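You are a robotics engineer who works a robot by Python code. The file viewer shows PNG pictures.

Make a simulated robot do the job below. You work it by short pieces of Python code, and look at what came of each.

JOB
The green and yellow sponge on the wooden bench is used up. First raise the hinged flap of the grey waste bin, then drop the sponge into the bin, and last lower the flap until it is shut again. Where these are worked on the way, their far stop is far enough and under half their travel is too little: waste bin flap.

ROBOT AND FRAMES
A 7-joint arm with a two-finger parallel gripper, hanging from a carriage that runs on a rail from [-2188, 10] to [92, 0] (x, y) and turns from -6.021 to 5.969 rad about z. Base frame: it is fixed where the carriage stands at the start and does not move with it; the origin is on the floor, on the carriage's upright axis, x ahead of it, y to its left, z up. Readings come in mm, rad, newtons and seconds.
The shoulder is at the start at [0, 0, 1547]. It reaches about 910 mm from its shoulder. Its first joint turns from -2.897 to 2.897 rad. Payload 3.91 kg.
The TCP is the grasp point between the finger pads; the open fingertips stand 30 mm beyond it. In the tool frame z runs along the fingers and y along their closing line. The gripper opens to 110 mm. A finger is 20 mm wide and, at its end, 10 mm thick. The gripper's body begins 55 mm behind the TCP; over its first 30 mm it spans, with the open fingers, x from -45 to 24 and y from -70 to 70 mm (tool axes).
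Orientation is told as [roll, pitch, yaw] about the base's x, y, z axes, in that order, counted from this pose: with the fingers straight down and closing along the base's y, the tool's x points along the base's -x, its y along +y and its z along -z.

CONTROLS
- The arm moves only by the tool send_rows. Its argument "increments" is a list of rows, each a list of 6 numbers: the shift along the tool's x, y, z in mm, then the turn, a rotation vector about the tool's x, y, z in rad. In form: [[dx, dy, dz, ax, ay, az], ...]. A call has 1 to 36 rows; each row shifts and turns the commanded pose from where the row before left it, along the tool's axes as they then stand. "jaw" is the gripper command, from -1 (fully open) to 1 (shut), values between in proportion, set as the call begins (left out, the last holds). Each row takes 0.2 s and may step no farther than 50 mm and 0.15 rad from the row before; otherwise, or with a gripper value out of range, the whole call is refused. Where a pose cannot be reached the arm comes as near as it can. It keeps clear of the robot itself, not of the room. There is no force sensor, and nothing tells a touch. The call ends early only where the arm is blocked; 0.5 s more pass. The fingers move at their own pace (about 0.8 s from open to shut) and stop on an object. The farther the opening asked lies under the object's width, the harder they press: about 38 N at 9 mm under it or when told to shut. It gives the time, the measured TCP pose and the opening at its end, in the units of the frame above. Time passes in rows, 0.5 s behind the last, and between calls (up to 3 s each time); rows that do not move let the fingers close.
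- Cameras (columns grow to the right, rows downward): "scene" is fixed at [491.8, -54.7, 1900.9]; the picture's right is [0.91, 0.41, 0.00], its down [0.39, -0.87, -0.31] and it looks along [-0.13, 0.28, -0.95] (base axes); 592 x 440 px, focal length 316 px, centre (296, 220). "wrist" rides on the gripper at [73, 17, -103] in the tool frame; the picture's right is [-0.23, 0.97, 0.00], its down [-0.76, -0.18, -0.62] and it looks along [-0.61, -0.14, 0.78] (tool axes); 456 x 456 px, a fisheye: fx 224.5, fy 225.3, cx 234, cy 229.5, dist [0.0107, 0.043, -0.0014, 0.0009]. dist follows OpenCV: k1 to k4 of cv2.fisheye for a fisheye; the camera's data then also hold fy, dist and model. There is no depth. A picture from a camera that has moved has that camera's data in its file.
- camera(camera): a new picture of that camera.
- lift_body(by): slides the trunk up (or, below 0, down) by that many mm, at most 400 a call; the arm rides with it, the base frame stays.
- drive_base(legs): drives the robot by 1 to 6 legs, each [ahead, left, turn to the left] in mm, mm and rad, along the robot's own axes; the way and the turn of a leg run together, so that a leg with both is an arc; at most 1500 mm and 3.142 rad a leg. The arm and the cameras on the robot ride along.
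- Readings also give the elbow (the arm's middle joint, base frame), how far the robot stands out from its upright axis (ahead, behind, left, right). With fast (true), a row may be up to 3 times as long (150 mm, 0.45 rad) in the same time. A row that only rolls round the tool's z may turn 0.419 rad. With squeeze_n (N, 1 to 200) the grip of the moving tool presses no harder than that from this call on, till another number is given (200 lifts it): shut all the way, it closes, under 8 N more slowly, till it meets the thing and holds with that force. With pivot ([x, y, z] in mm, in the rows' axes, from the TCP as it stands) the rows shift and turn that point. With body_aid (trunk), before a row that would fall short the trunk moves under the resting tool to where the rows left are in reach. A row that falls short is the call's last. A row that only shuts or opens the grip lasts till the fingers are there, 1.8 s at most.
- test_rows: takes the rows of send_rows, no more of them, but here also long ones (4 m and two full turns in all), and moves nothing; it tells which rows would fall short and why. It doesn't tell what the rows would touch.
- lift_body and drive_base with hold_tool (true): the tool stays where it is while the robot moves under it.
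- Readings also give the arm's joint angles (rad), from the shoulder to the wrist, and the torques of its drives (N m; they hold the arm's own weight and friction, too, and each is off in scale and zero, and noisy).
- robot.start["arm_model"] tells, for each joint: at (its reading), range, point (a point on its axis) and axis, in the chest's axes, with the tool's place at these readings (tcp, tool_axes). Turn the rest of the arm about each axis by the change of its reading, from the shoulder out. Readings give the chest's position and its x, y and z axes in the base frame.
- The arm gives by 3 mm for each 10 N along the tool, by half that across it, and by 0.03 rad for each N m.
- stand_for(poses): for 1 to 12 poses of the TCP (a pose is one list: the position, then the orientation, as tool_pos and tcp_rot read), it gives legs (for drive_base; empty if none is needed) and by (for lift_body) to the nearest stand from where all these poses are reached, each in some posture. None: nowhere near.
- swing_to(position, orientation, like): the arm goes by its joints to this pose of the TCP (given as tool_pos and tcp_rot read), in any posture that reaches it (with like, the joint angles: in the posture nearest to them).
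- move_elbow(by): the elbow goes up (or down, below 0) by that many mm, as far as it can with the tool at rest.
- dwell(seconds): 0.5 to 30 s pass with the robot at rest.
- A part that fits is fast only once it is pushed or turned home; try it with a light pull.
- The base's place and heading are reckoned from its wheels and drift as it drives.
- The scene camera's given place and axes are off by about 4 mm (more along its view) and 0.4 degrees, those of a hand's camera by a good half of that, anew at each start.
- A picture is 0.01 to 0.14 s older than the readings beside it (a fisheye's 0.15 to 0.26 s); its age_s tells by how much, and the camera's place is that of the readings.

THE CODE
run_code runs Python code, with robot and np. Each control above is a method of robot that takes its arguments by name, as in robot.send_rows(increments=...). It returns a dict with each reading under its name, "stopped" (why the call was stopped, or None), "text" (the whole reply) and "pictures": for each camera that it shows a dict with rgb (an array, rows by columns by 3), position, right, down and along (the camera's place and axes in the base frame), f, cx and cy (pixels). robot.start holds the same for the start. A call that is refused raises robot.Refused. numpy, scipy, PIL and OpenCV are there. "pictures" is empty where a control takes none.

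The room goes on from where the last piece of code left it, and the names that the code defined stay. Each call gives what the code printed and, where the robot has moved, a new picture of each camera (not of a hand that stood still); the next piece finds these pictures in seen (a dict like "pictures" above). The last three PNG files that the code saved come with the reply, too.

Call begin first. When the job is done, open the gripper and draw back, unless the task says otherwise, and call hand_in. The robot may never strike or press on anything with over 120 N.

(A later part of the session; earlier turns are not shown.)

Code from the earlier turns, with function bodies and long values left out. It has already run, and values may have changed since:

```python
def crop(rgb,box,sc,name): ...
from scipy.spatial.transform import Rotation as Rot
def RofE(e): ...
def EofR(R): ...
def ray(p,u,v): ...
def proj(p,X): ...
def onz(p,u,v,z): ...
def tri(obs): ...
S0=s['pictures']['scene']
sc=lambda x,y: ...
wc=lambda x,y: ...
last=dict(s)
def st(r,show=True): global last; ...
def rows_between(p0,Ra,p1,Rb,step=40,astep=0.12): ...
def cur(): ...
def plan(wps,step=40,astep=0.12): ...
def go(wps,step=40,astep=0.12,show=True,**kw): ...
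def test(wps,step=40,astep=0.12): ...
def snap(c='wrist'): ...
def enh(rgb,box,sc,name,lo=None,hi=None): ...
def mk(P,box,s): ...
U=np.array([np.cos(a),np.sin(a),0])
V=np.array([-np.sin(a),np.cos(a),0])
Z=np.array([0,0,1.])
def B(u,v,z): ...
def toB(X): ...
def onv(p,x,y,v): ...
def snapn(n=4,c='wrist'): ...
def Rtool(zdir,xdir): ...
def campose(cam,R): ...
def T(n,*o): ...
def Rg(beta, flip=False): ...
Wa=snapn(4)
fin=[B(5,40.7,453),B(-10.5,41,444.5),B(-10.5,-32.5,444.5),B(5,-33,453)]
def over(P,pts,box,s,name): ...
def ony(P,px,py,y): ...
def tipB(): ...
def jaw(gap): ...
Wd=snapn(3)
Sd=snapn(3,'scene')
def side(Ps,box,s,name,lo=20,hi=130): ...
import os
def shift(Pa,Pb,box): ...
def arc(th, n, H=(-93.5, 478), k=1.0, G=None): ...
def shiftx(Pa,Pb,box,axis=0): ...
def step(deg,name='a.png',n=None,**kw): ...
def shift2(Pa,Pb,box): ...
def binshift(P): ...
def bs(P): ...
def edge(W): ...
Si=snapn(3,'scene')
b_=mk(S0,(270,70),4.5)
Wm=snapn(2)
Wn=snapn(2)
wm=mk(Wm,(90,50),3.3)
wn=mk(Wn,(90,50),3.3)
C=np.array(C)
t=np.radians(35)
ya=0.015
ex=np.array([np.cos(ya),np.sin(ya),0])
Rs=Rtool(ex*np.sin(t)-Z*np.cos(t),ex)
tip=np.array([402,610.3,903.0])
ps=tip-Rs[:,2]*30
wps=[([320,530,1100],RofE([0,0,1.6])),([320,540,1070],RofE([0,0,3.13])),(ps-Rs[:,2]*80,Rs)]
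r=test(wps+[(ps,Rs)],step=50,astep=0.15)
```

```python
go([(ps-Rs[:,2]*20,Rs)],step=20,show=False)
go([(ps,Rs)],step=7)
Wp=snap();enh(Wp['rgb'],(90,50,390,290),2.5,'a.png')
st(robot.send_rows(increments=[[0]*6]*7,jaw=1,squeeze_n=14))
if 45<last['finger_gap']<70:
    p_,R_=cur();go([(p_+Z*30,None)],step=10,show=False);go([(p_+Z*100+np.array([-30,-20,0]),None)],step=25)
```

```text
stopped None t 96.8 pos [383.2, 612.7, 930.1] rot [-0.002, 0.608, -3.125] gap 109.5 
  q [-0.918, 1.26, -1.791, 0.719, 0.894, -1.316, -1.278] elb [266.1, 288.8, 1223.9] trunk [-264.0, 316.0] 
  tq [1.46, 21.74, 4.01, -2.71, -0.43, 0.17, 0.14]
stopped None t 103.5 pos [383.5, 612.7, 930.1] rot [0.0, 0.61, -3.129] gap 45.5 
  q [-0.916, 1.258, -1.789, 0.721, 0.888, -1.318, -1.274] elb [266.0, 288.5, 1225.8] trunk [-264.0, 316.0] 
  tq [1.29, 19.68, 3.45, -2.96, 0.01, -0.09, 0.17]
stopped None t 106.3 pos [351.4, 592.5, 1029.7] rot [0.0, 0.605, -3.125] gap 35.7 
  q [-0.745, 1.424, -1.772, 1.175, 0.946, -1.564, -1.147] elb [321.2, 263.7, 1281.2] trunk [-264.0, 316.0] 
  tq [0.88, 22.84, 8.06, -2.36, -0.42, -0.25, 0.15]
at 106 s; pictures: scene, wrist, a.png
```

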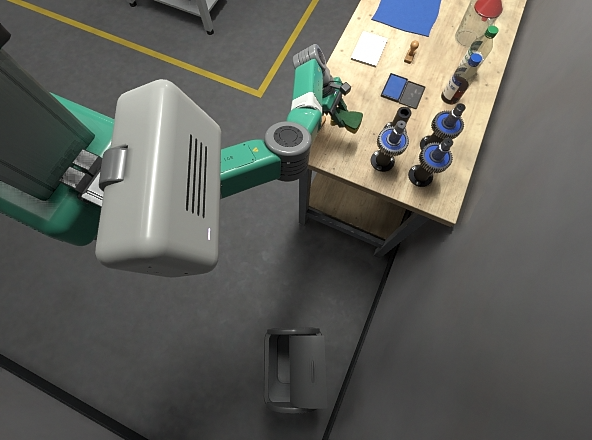

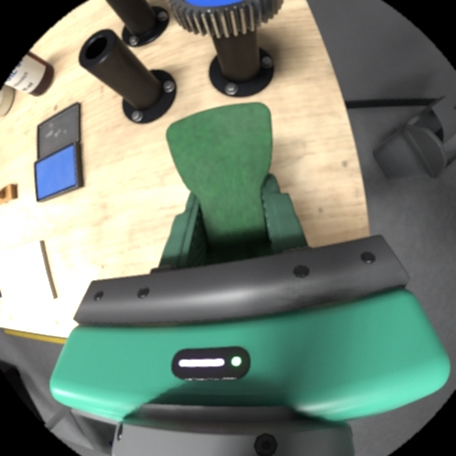

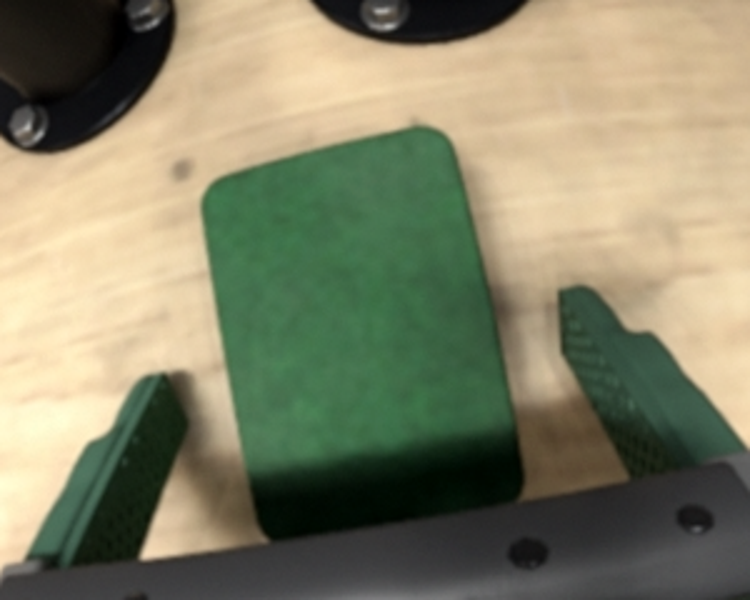

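```python
Rd=Rg(np.radians(140),False)
wps=[([340,500,1060],Rs),([440,250,1020],RofE([0,0,2.4])),([470,0,960],RofE([0,0,1.3])),(B(-200,30,900),Rg(np.radians(115),False))]
r=test(wps,step=50,astep=0.15)
if 'every row' in r['text']:
    go(wps,step=35,astep=0.11)
```

```text
every row is in reach
stopped None t 113.2 pos [435.3, -250.9, 899.5] rot [-0.001, -0.442, 0.445] gap 32.6 
  q [1.923, 1.049, -1.936, 1.894, 1.121, -1.021, -0.391] elb [14.9, -294.2, 1149.8] trunk [-264.0, 316.0] 
  tq [0.36, 12.38, 7.77, 2.65, 0.3, 0.4, 0.19]
at 113 s; pictures: scene, wrist
```

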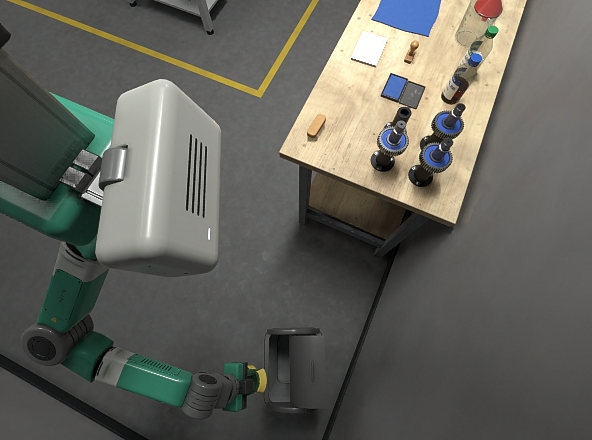

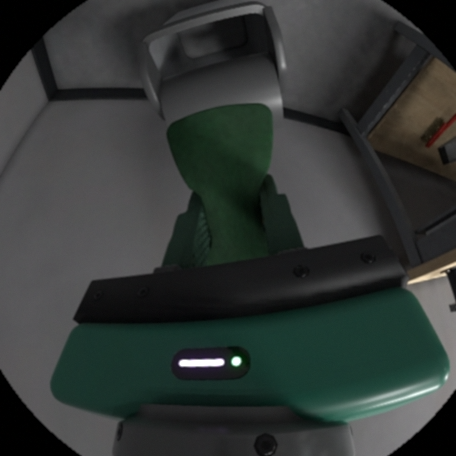

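```python
st(robot.lift_body(by=-255),False)
wps=[(B(-180,3,560),Rd),(B(-172,3,500),Rd)]
r=test(wps+[(B(-172,3,440),Rd)])
if 'every row' in r['text']:
    go(wps,step=25,astep=0.1)
    S=snapn(2,'scene');enh(S['rgb'],(215,315,345,425),7,'a.png',20,160)
```

```text
every row is in reach
stopped None t 118.9 pos [470.6, -261.0, 499.1] rot [0.007, -0.872, 0.442] gap 32.6 
  q [1.915, 0.658, -1.852, 1.253, 1.676, -0.71, -1.403] elb [50.6, -206.2, 798.7] trunk [-9.0, 571.0] 
  tq [0.79, 10.36, 5.22, 3.49, 0.8, 0.05, 0.13]
at 119 s; pictures: scene, wrist, a.png
```

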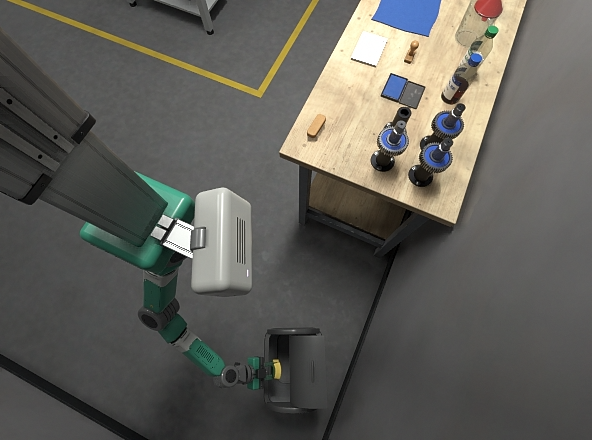

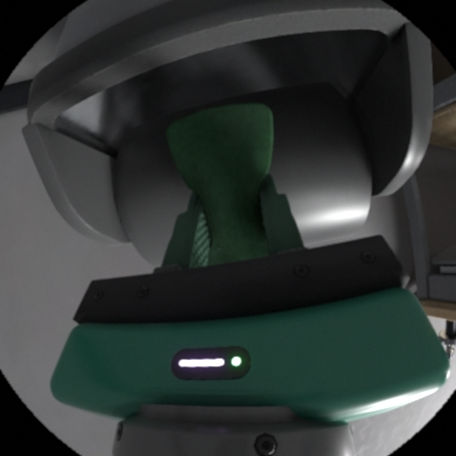

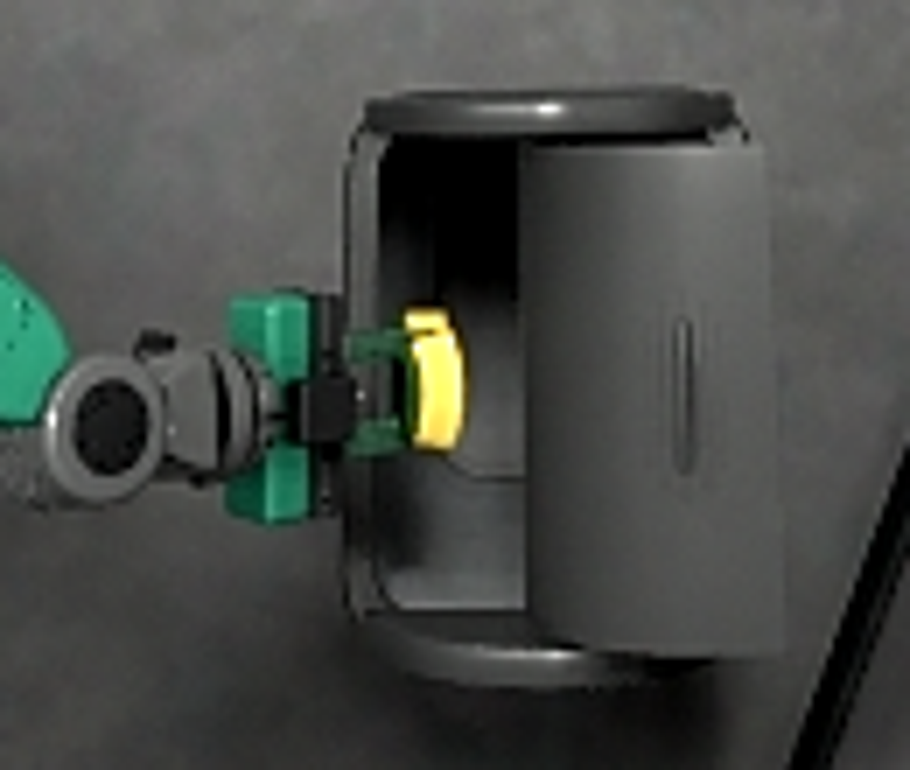

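```python
go([(B(-165,3,485),Rd),(B(-165,3,445),Rd)],step=12)
Wq=snap();enh(Wq['rgb'],(0,0,456,300),2,'a.png')
st(robot.send_rows(increments=[[0]*6]*6,jaw=-1))
S=snapn(2,'scene');enh(S['rgb'],(215,315,345,425),7,'b.png',10,140);print(bs(S))
```

```text
stopped None t 120.7 pos [478.7, -256.8, 445.4] rot [-0.006, -0.871, 0.446] gap 32.6 
  q [1.742, 0.548, -1.672, 0.976, 1.761, -0.716, -1.648] elb [92.4, -183.8, 780.9] trunk [-9.0, 571.0] 
  tq [0.92, 10.7, 3.68, 3.54, 0.75, -0.04, 0.17]
stopped None t 122.4 pos [478.7, -256.8, 445.4] rot [-0.006, -0.872, 0.448] gap 109.3 
  q [1.744, 0.548, -1.672, 0.976, 1.761, -0.716, -1.646] elb [92.4, -183.8, 780.9] trunk [-9.0, 571.0] 
  tq [0.34, 10.76, 3.85, 3.12, 0.76, -0.13, 0.16]
([8.9, 0.0, 0.99], [5.2, 2.4, 0.93])
at 122 s; pictures: scene, wrist, a.png, b.png
```

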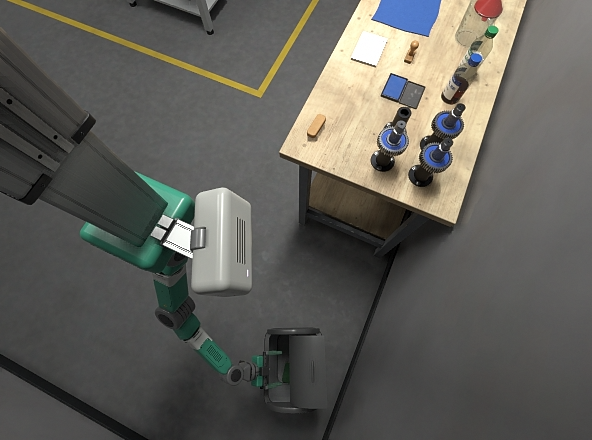

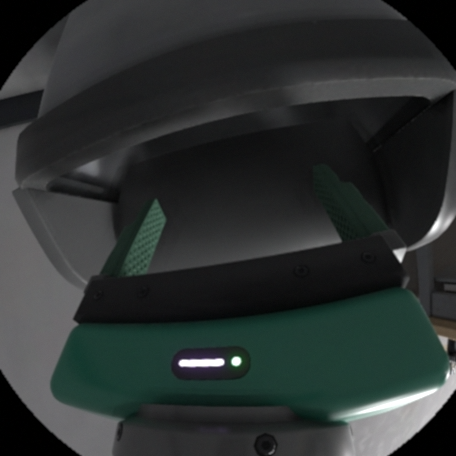

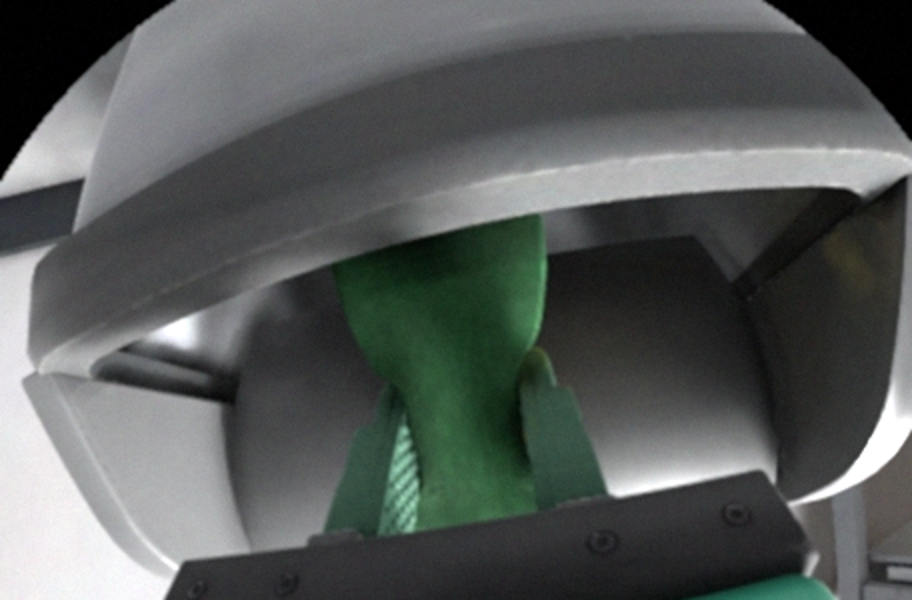

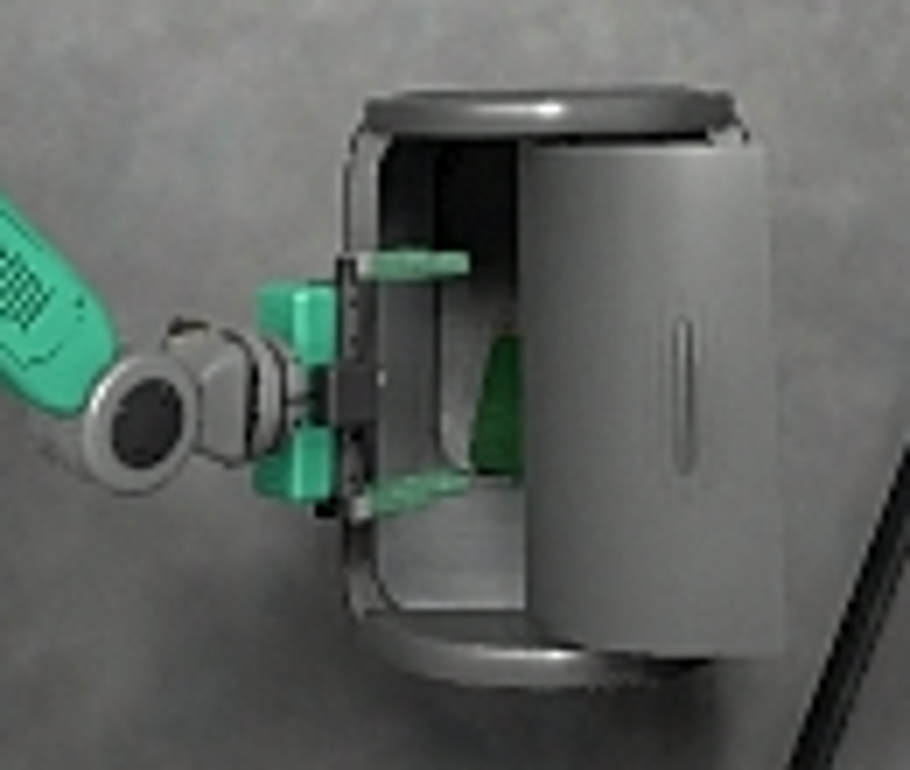

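```python
go([(B(-180,3,520),Rd),(B(-200,3,610),Rd)],step=25,show=False)
Rmid=Rd@Rot.from_rotvec([0,0,np.pi/2]).as_matrix()
def rotH(pts,deg,du=7.5,H=(-93.5,484)):
    c=B(H[0],0,H[1]);Q=Rot.from_rotvec(-V*np.radians(deg)).as_matrix()
    return [c+Q@(x-c)+du*U for x in pts]
Rc=Rg(np.radians(167),True)
tipc=rotH([B(6.4,4,440.2)],60)[0];pc=tipc-Rc[:,2]*30
wps=[(B(-190,3,630),Rmid),(B(-170,3,630),Rg(np.radians(140),True)),(pc-Rc[:,2]*50+Z*10,Rc)]
r=test(wps+[(pc,Rc)],step=50,astep=0.15)
if 'every row' in r['text']:
    go(wps,astep=0.14);Wr=snapn(3)
    go([(pc-Rc[:,2]*25+Z*3,Rc)],step=12);Wt=snapn(3)
    over(Wr,rotH(fin,60),(140,130,340,260),5,'a.png');over(Wt,rotH(fin,60),(140,130,340,260),5,'b.png')
```

```text
every row is in reach
stopped None t 130.7 pos [558.9, -219.1, 578.2] rot [-0.036, 1.347, -2.723] gap 109.3 
  q [1.723, 0.431, -1.452, 1.155, 2.004, -0.866, 1.339] elb [99.1, -155.6, 764.8] trunk [-9.0, 571.0] 
  tq [-0.18, 9.4, 3.28, 4.94, 1.03, -0.25, 0.15]
stopped None t 131.8 pos [576.8, -206.5, 562.7] rot [-0.004, 1.338, -2.702] gap 109.3 
  q [1.595, 0.426, -1.379, 1.077, 2.046, -0.826, 1.279] elb [123.0, -150.9, 766.5] trunk [-9.0, 571.0] 
  tq [0.74, 9.67, 2.93, 5.25, 0.9, -0.28, 0.18]
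at 132 s; pictures: scene, wrist, a.png, b.png
```

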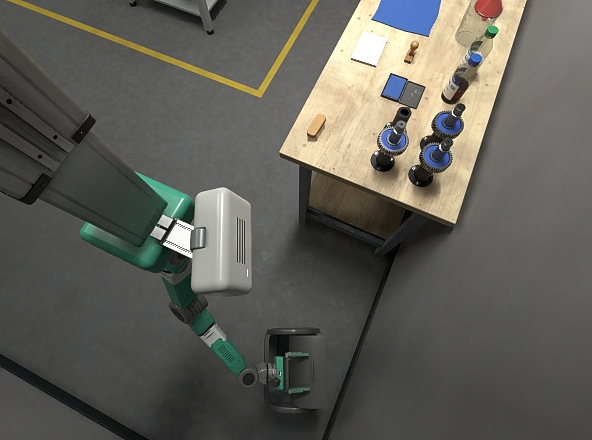

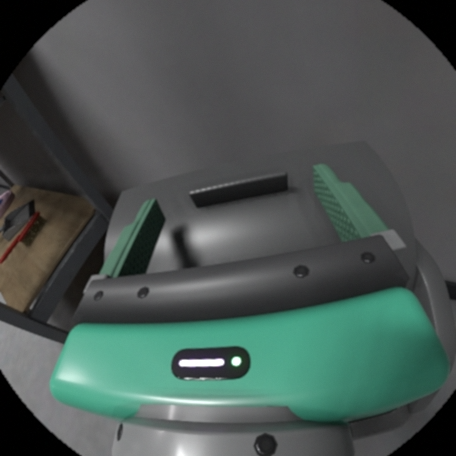

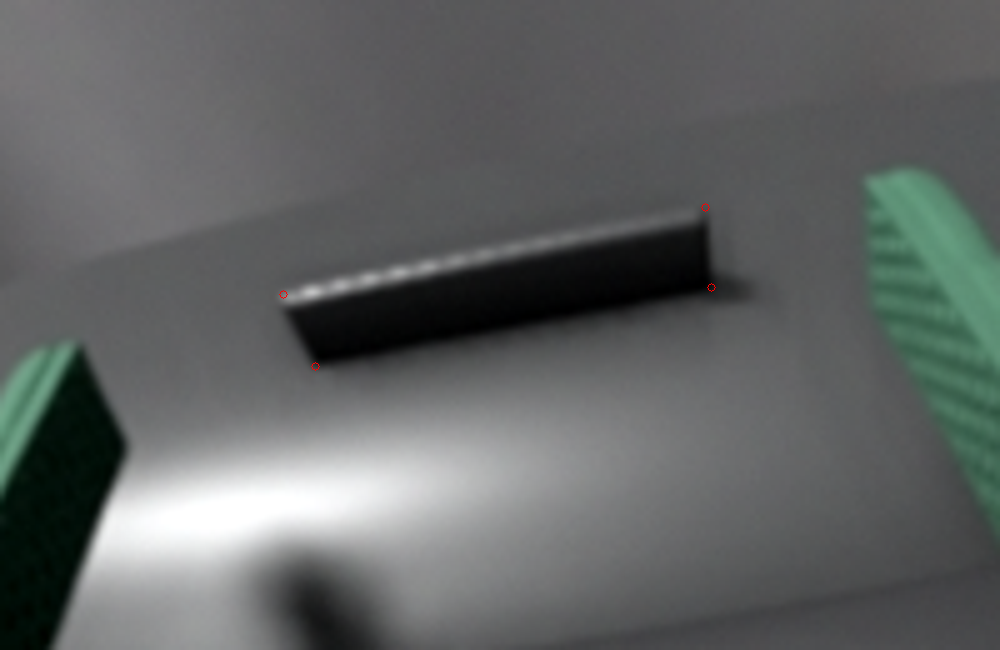

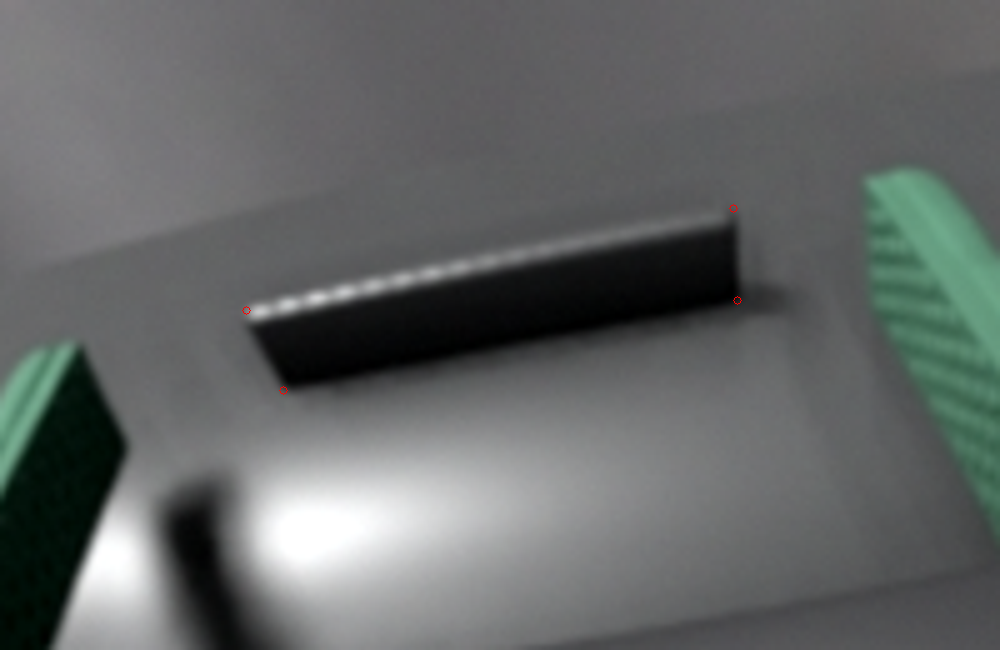

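```python
go([(pc,Rc)],step=7,jaw=jaw(92),show=False);print(tipB(),toB(tipc))
st(robot.send_rows(increments=[[0]*6]*5,jaw=1,squeeze_n=15))
pg,Rgr=cur()
def at(deg):
    c=B(-86,0,484);Q=Rot.from_rotvec(-V*np.radians(deg-60)).as_matrix()
    return (c+Q@(pg-c),Q@Rgr)
if last['finger_gap']>68:
    r=test([at(d) for d in np.arange(57,-2,-3)])
    go([at(d) for d in np.arange(57.5,29,-2.5)])
    S=snapn(3,'scene');print(tipB(),bs(S));side([Si,S],(245,315,345,425),6,'a.png');os.remove('t.png')
```

```text
[  4.159   3.118 549.601] [  1.882   4.    548.616]
stopped None t 135.3 pos [604.3, -197.1, 556.1] rot [0.013, 1.347, -2.683] gap 74.9 
  q [1.405, 0.452, -1.265, 0.96, 2.136, -0.801, 1.199] elb [151.4, -159.6, 770.0] trunk [-9.0, 571.0] 
  tq [1.28, 12.96, 4.0, 4.23, 1.05, -0.02, 0.16]
every row is in reach
stopped None t 138.3 pos [629.3, -187.3, 513.7] rot [0.0, 0.825, -2.699] gap 74.8 
  q [1.265, 0.801, -1.761, 1.047, 1.724, -0.429, 2.093] elb [199.3, -227.0, 834.6] trunk [-9.0, 571.0] 
  tq [0.33, 15.65, 6.1, 1.92, 0.44, 0.41, 0.11]
[ 24.157   1.373 493.343] ([8.5, 1.9, 0.98], [11.3, 4.2, 0.96])
at 138 s; pictures: scene, wrist, a.png
```

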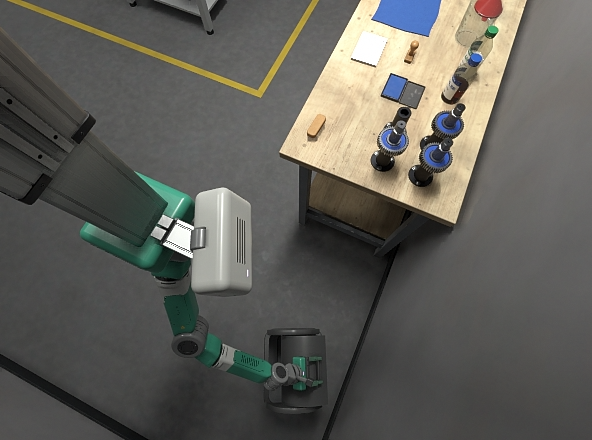

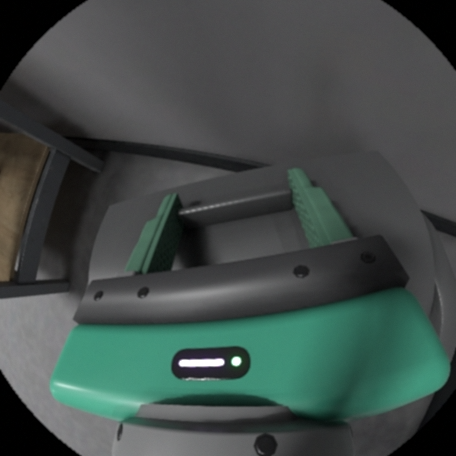

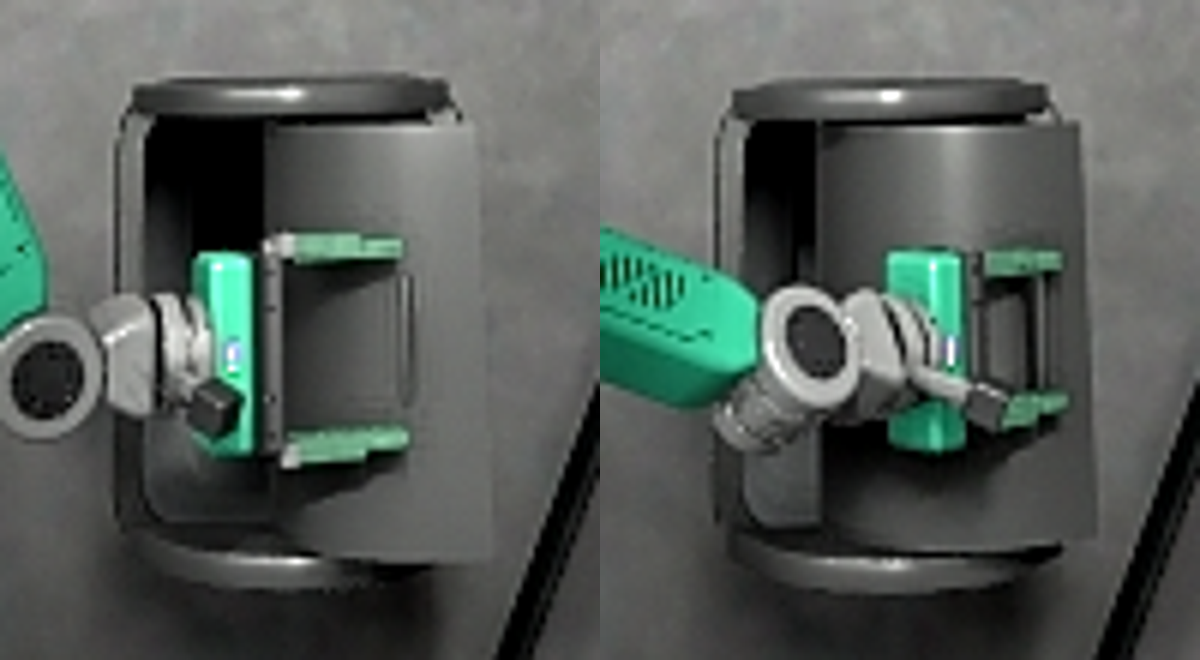

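```python
def at2(d):
    p,R=at(d);return (p-1.5*U+1.5*V,R)
go([at2(d) for d in np.arange(27.5,7,-2.5)],show=False)
S=snapn(3,'scene');print(tipB(),bs(S),last['joint torques'])
go([at2(d) for d in (6,4.5,3,1.5,0.5)])
S=snapn(3,'scene');Wu=snapn(3);print(tipB(),bs(S));side([Sd,S],(245,315,345,425),6,'a.png');side([Wd,Wu],(50,110,456,330),1.7,'b.png',10,160);os.remove('t.png')
```

```text
[ 18.752   5.304 453.369] ([7.1, -0.9, 0.99], [11.3, 0.0, 0.91]) [0.64, 18.37, 5.49, -1.01, 0.32, 0.23, 0.11]
stopped None t 141.8 pos [630.4, -182.5, 467.6] rot [0.001, 0.306, -2.692] gap 74.5 
  q [0.857, 0.984, -1.934, 0.761, 1.538, -0.639, 2.651] elb [301.7, -195.1, 877.5] trunk [-9.0, 571.0] 
  tq [0.29, 19.23, 4.6, -1.67, 0.09, 0.45, 0.37]
[ 14.217   5.297 438.994] ([7.1, -0.9, 0.99], [10.3, 0.0, 0.94])
at 142 s; pictures: scene, wrist, a.png, b.png
```

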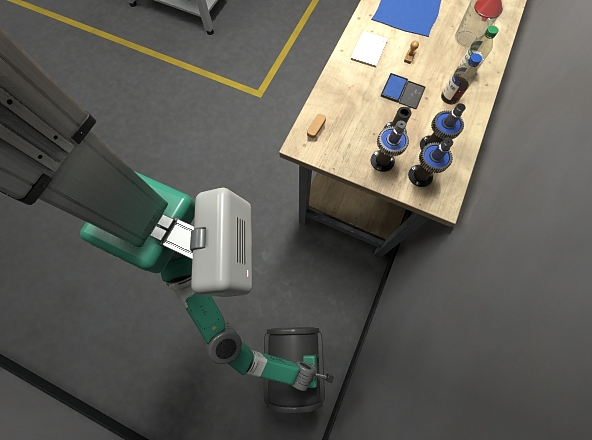

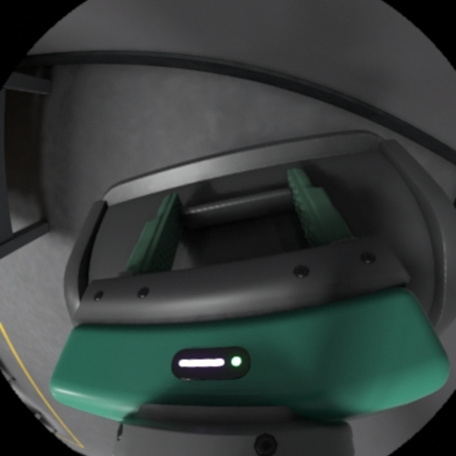

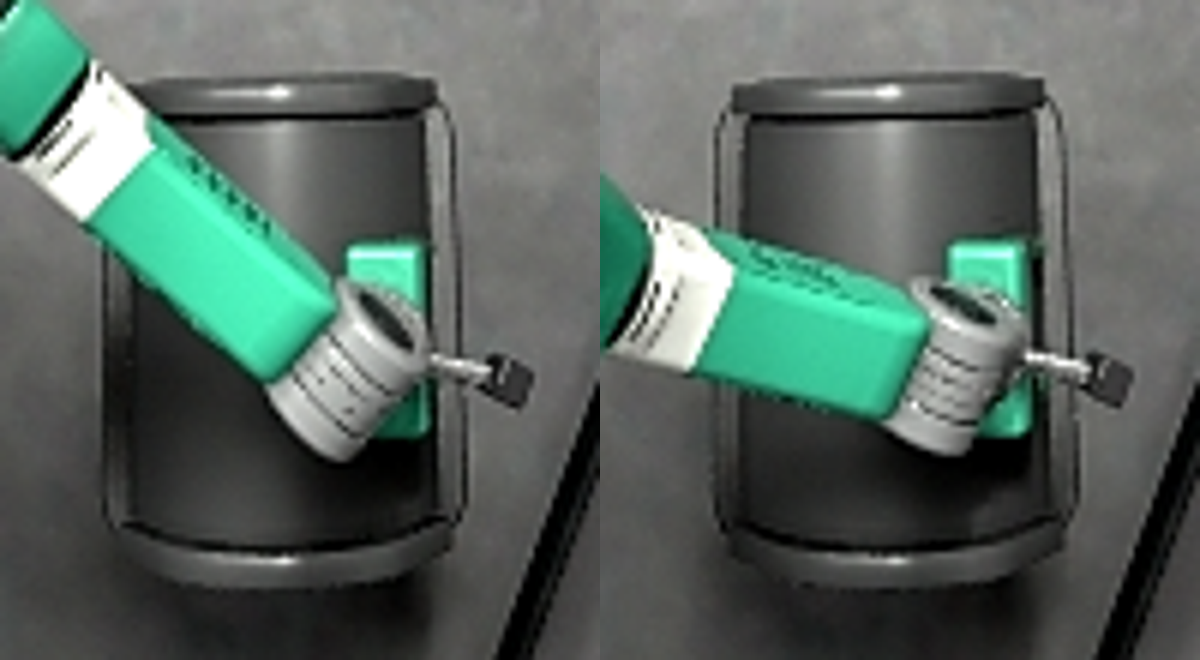

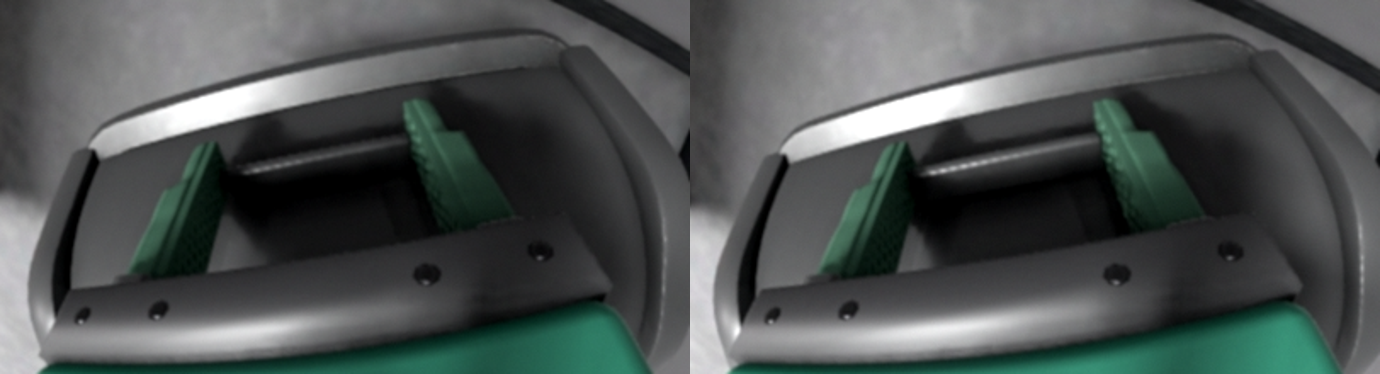

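```python
st(robot.send_rows(increments=[[0]*6]*4,jaw=jaw(100)),False)
p_,R_=cur()
R=Rg(np.radians(105),True); p=B(6,4,443)-R[:,2]*30
go([(p_-R_[:,2]*25+U*4,None),(p-R[:,2]*60+8.5*U,R)],step=12,jaw=jaw(100),show=False)
st(robot.send_rows(increments=[[0]*6]*3,jaw=-1))
Wv=snapn(4)
print(toB(Wa['position']),toB(Wv['position']))
side([Wa,Wv],(80,110,430,290),2,'a.png',10,160);os.remove('t.png')
over(Wv,rotH(fin,0,8.5),(140,130,340,260),5,'b.png')
```

```text
stopped None t 145.8 pos [617.9, -188.8, 530.6] rot [0.008, 0.264, -2.694] gap 109.8 
  q [0.99, 1.161, -2.063, 1.094, 1.443, -0.707, 2.918] elb [291.5, -249.6, 930.1] trunk [-9.0, 571.0] 
  tq [0.61, 19.15, 6.79, -1.75, 0.27, 0.28, 0.17]
[ 24.683 -13.987 648.7  ] [ 36.121 -10.911 649.3  ]
at 146 s; pictures: scene, wrist, a.png, b.png
```

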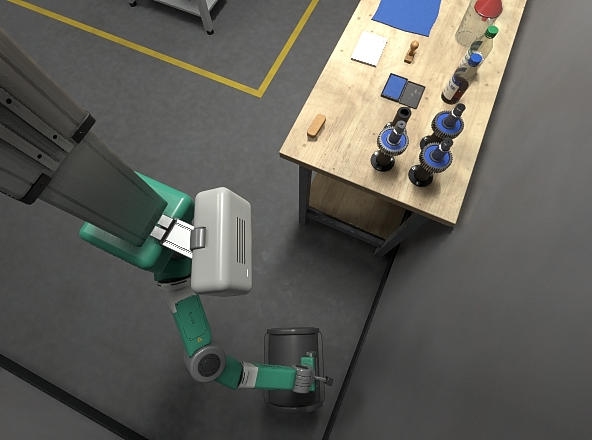

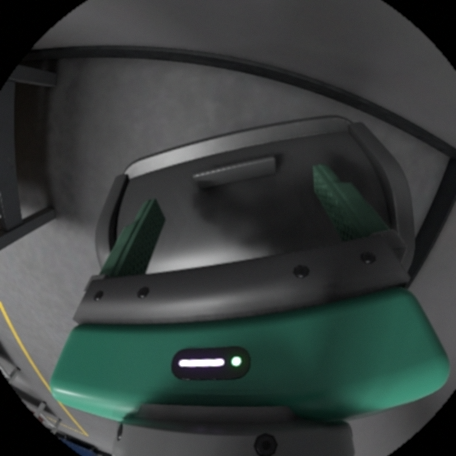

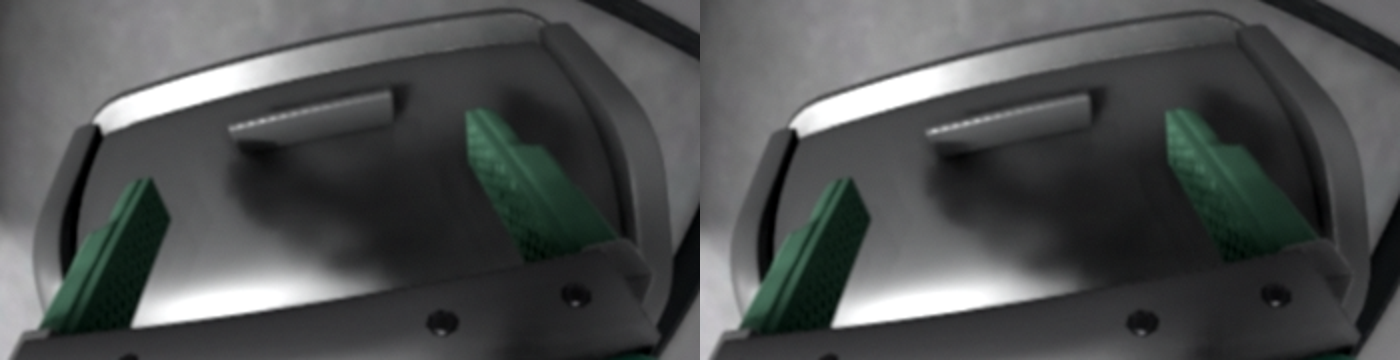

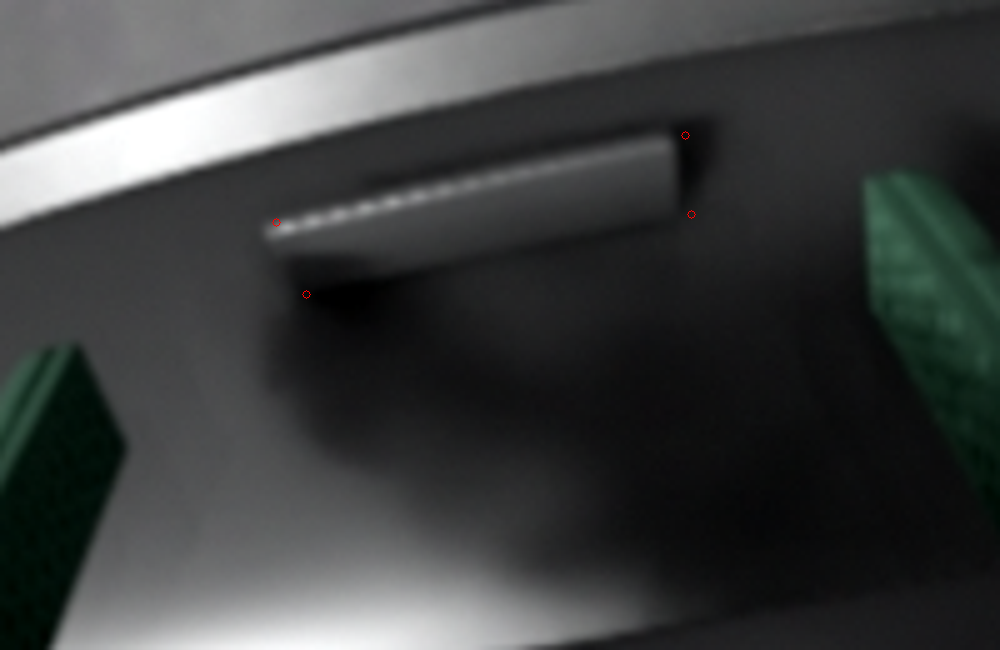

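```python
go([(B(-40,30,620),R),([450,-30,700],RofE([0,0,-1.2]))],show=False)
st(robot.lift_body(by=250))
st(robot.dwell(seconds=3),False)
Sz=snapn(3,'scene');print(bs(Sz))
side([S0,Sz],(245,315,345,425),6,'a.png');side([S0,Sz],(270,0,530,240),2.6,'b.png',0,255);os.remove('t.png')
```

```text
stopped None t 152.9 pos [451.8, -32.9, 950.7] rot [-0.005, 0.005, -1.199] gap 109.8 
  q [1.19, 1.295, -1.943, 2.119, 1.145, -1.415, 2.211] elb [246.3, -301.5, 1225.6] trunk [-259.0, 321.0] 
  tq [0.53, 13.89, 8.09, 1.07, 0.29, -0.11, 0.14]
([10.8, 0.0, 0.52], [13.6, 0.0, 0.84])
at 156 s; pictures: scene, wrist, a.png, b.png
```

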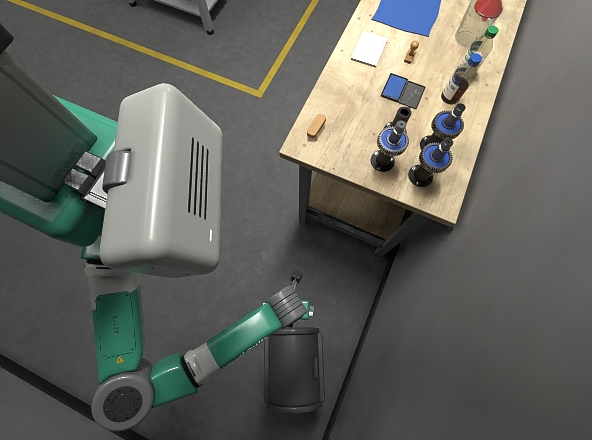

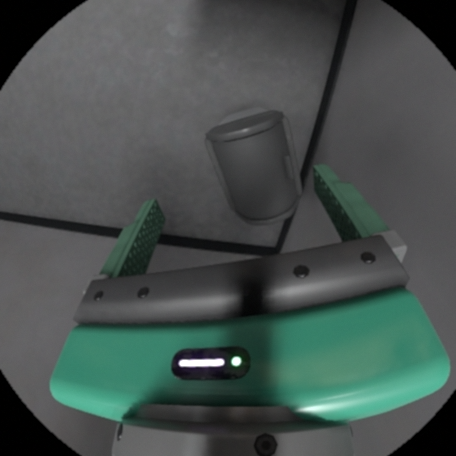

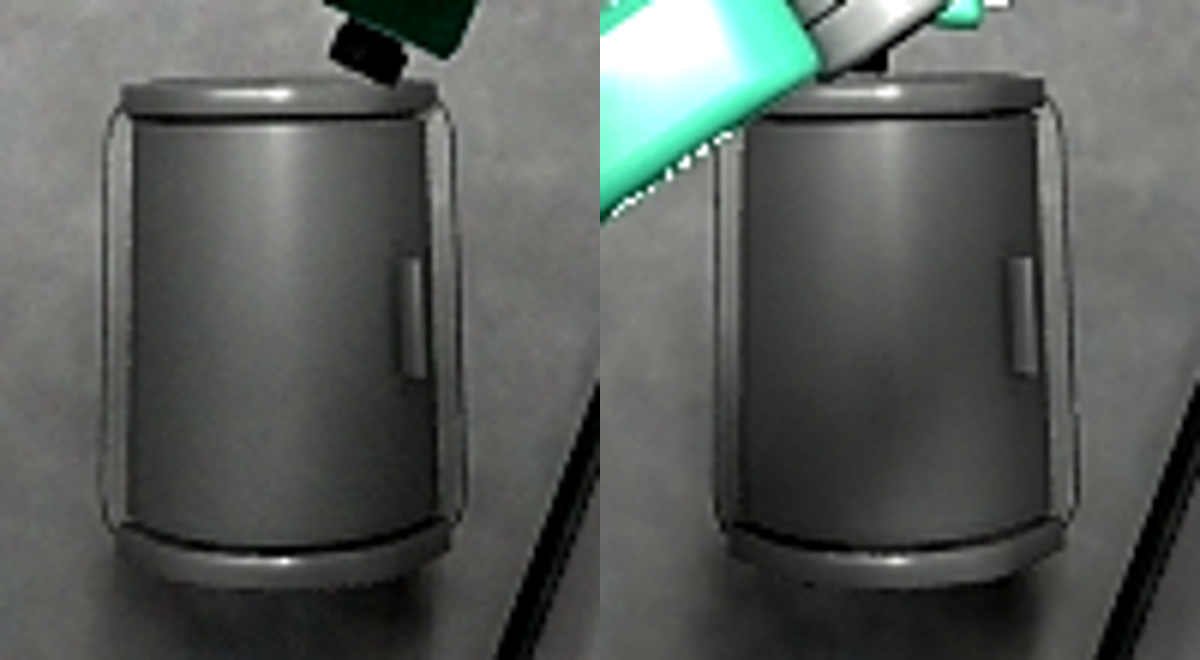

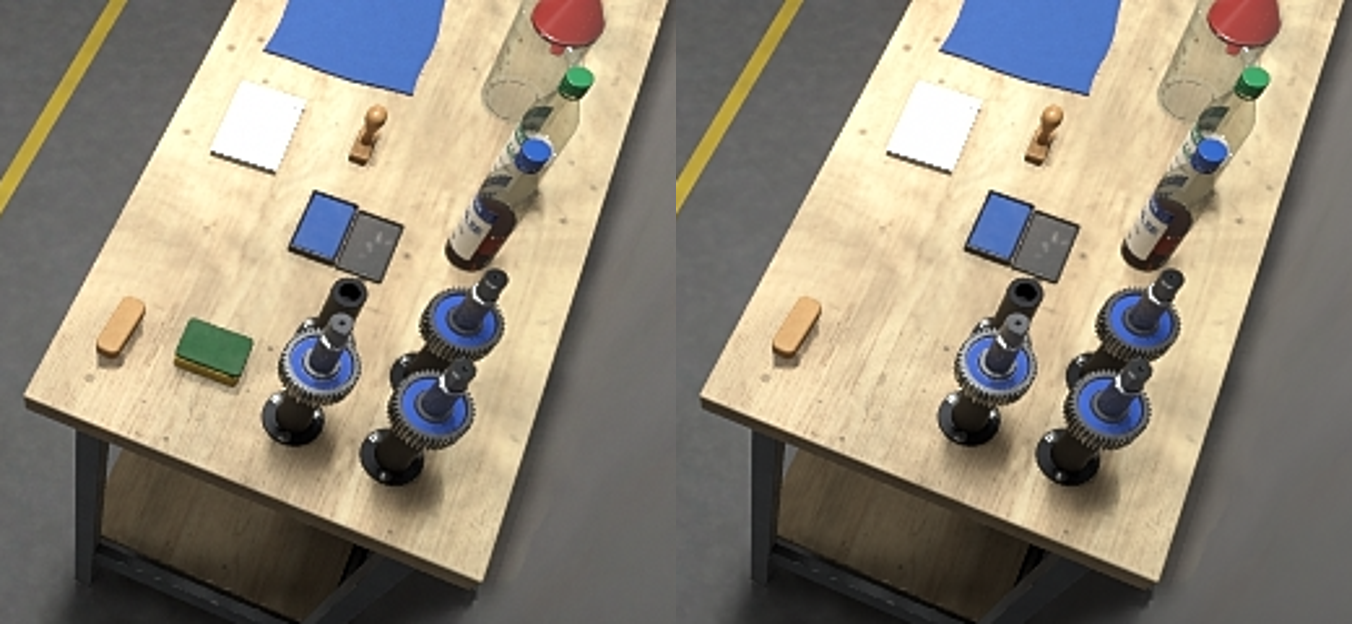

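Request:
hand_in()

```text
Handed in.
```

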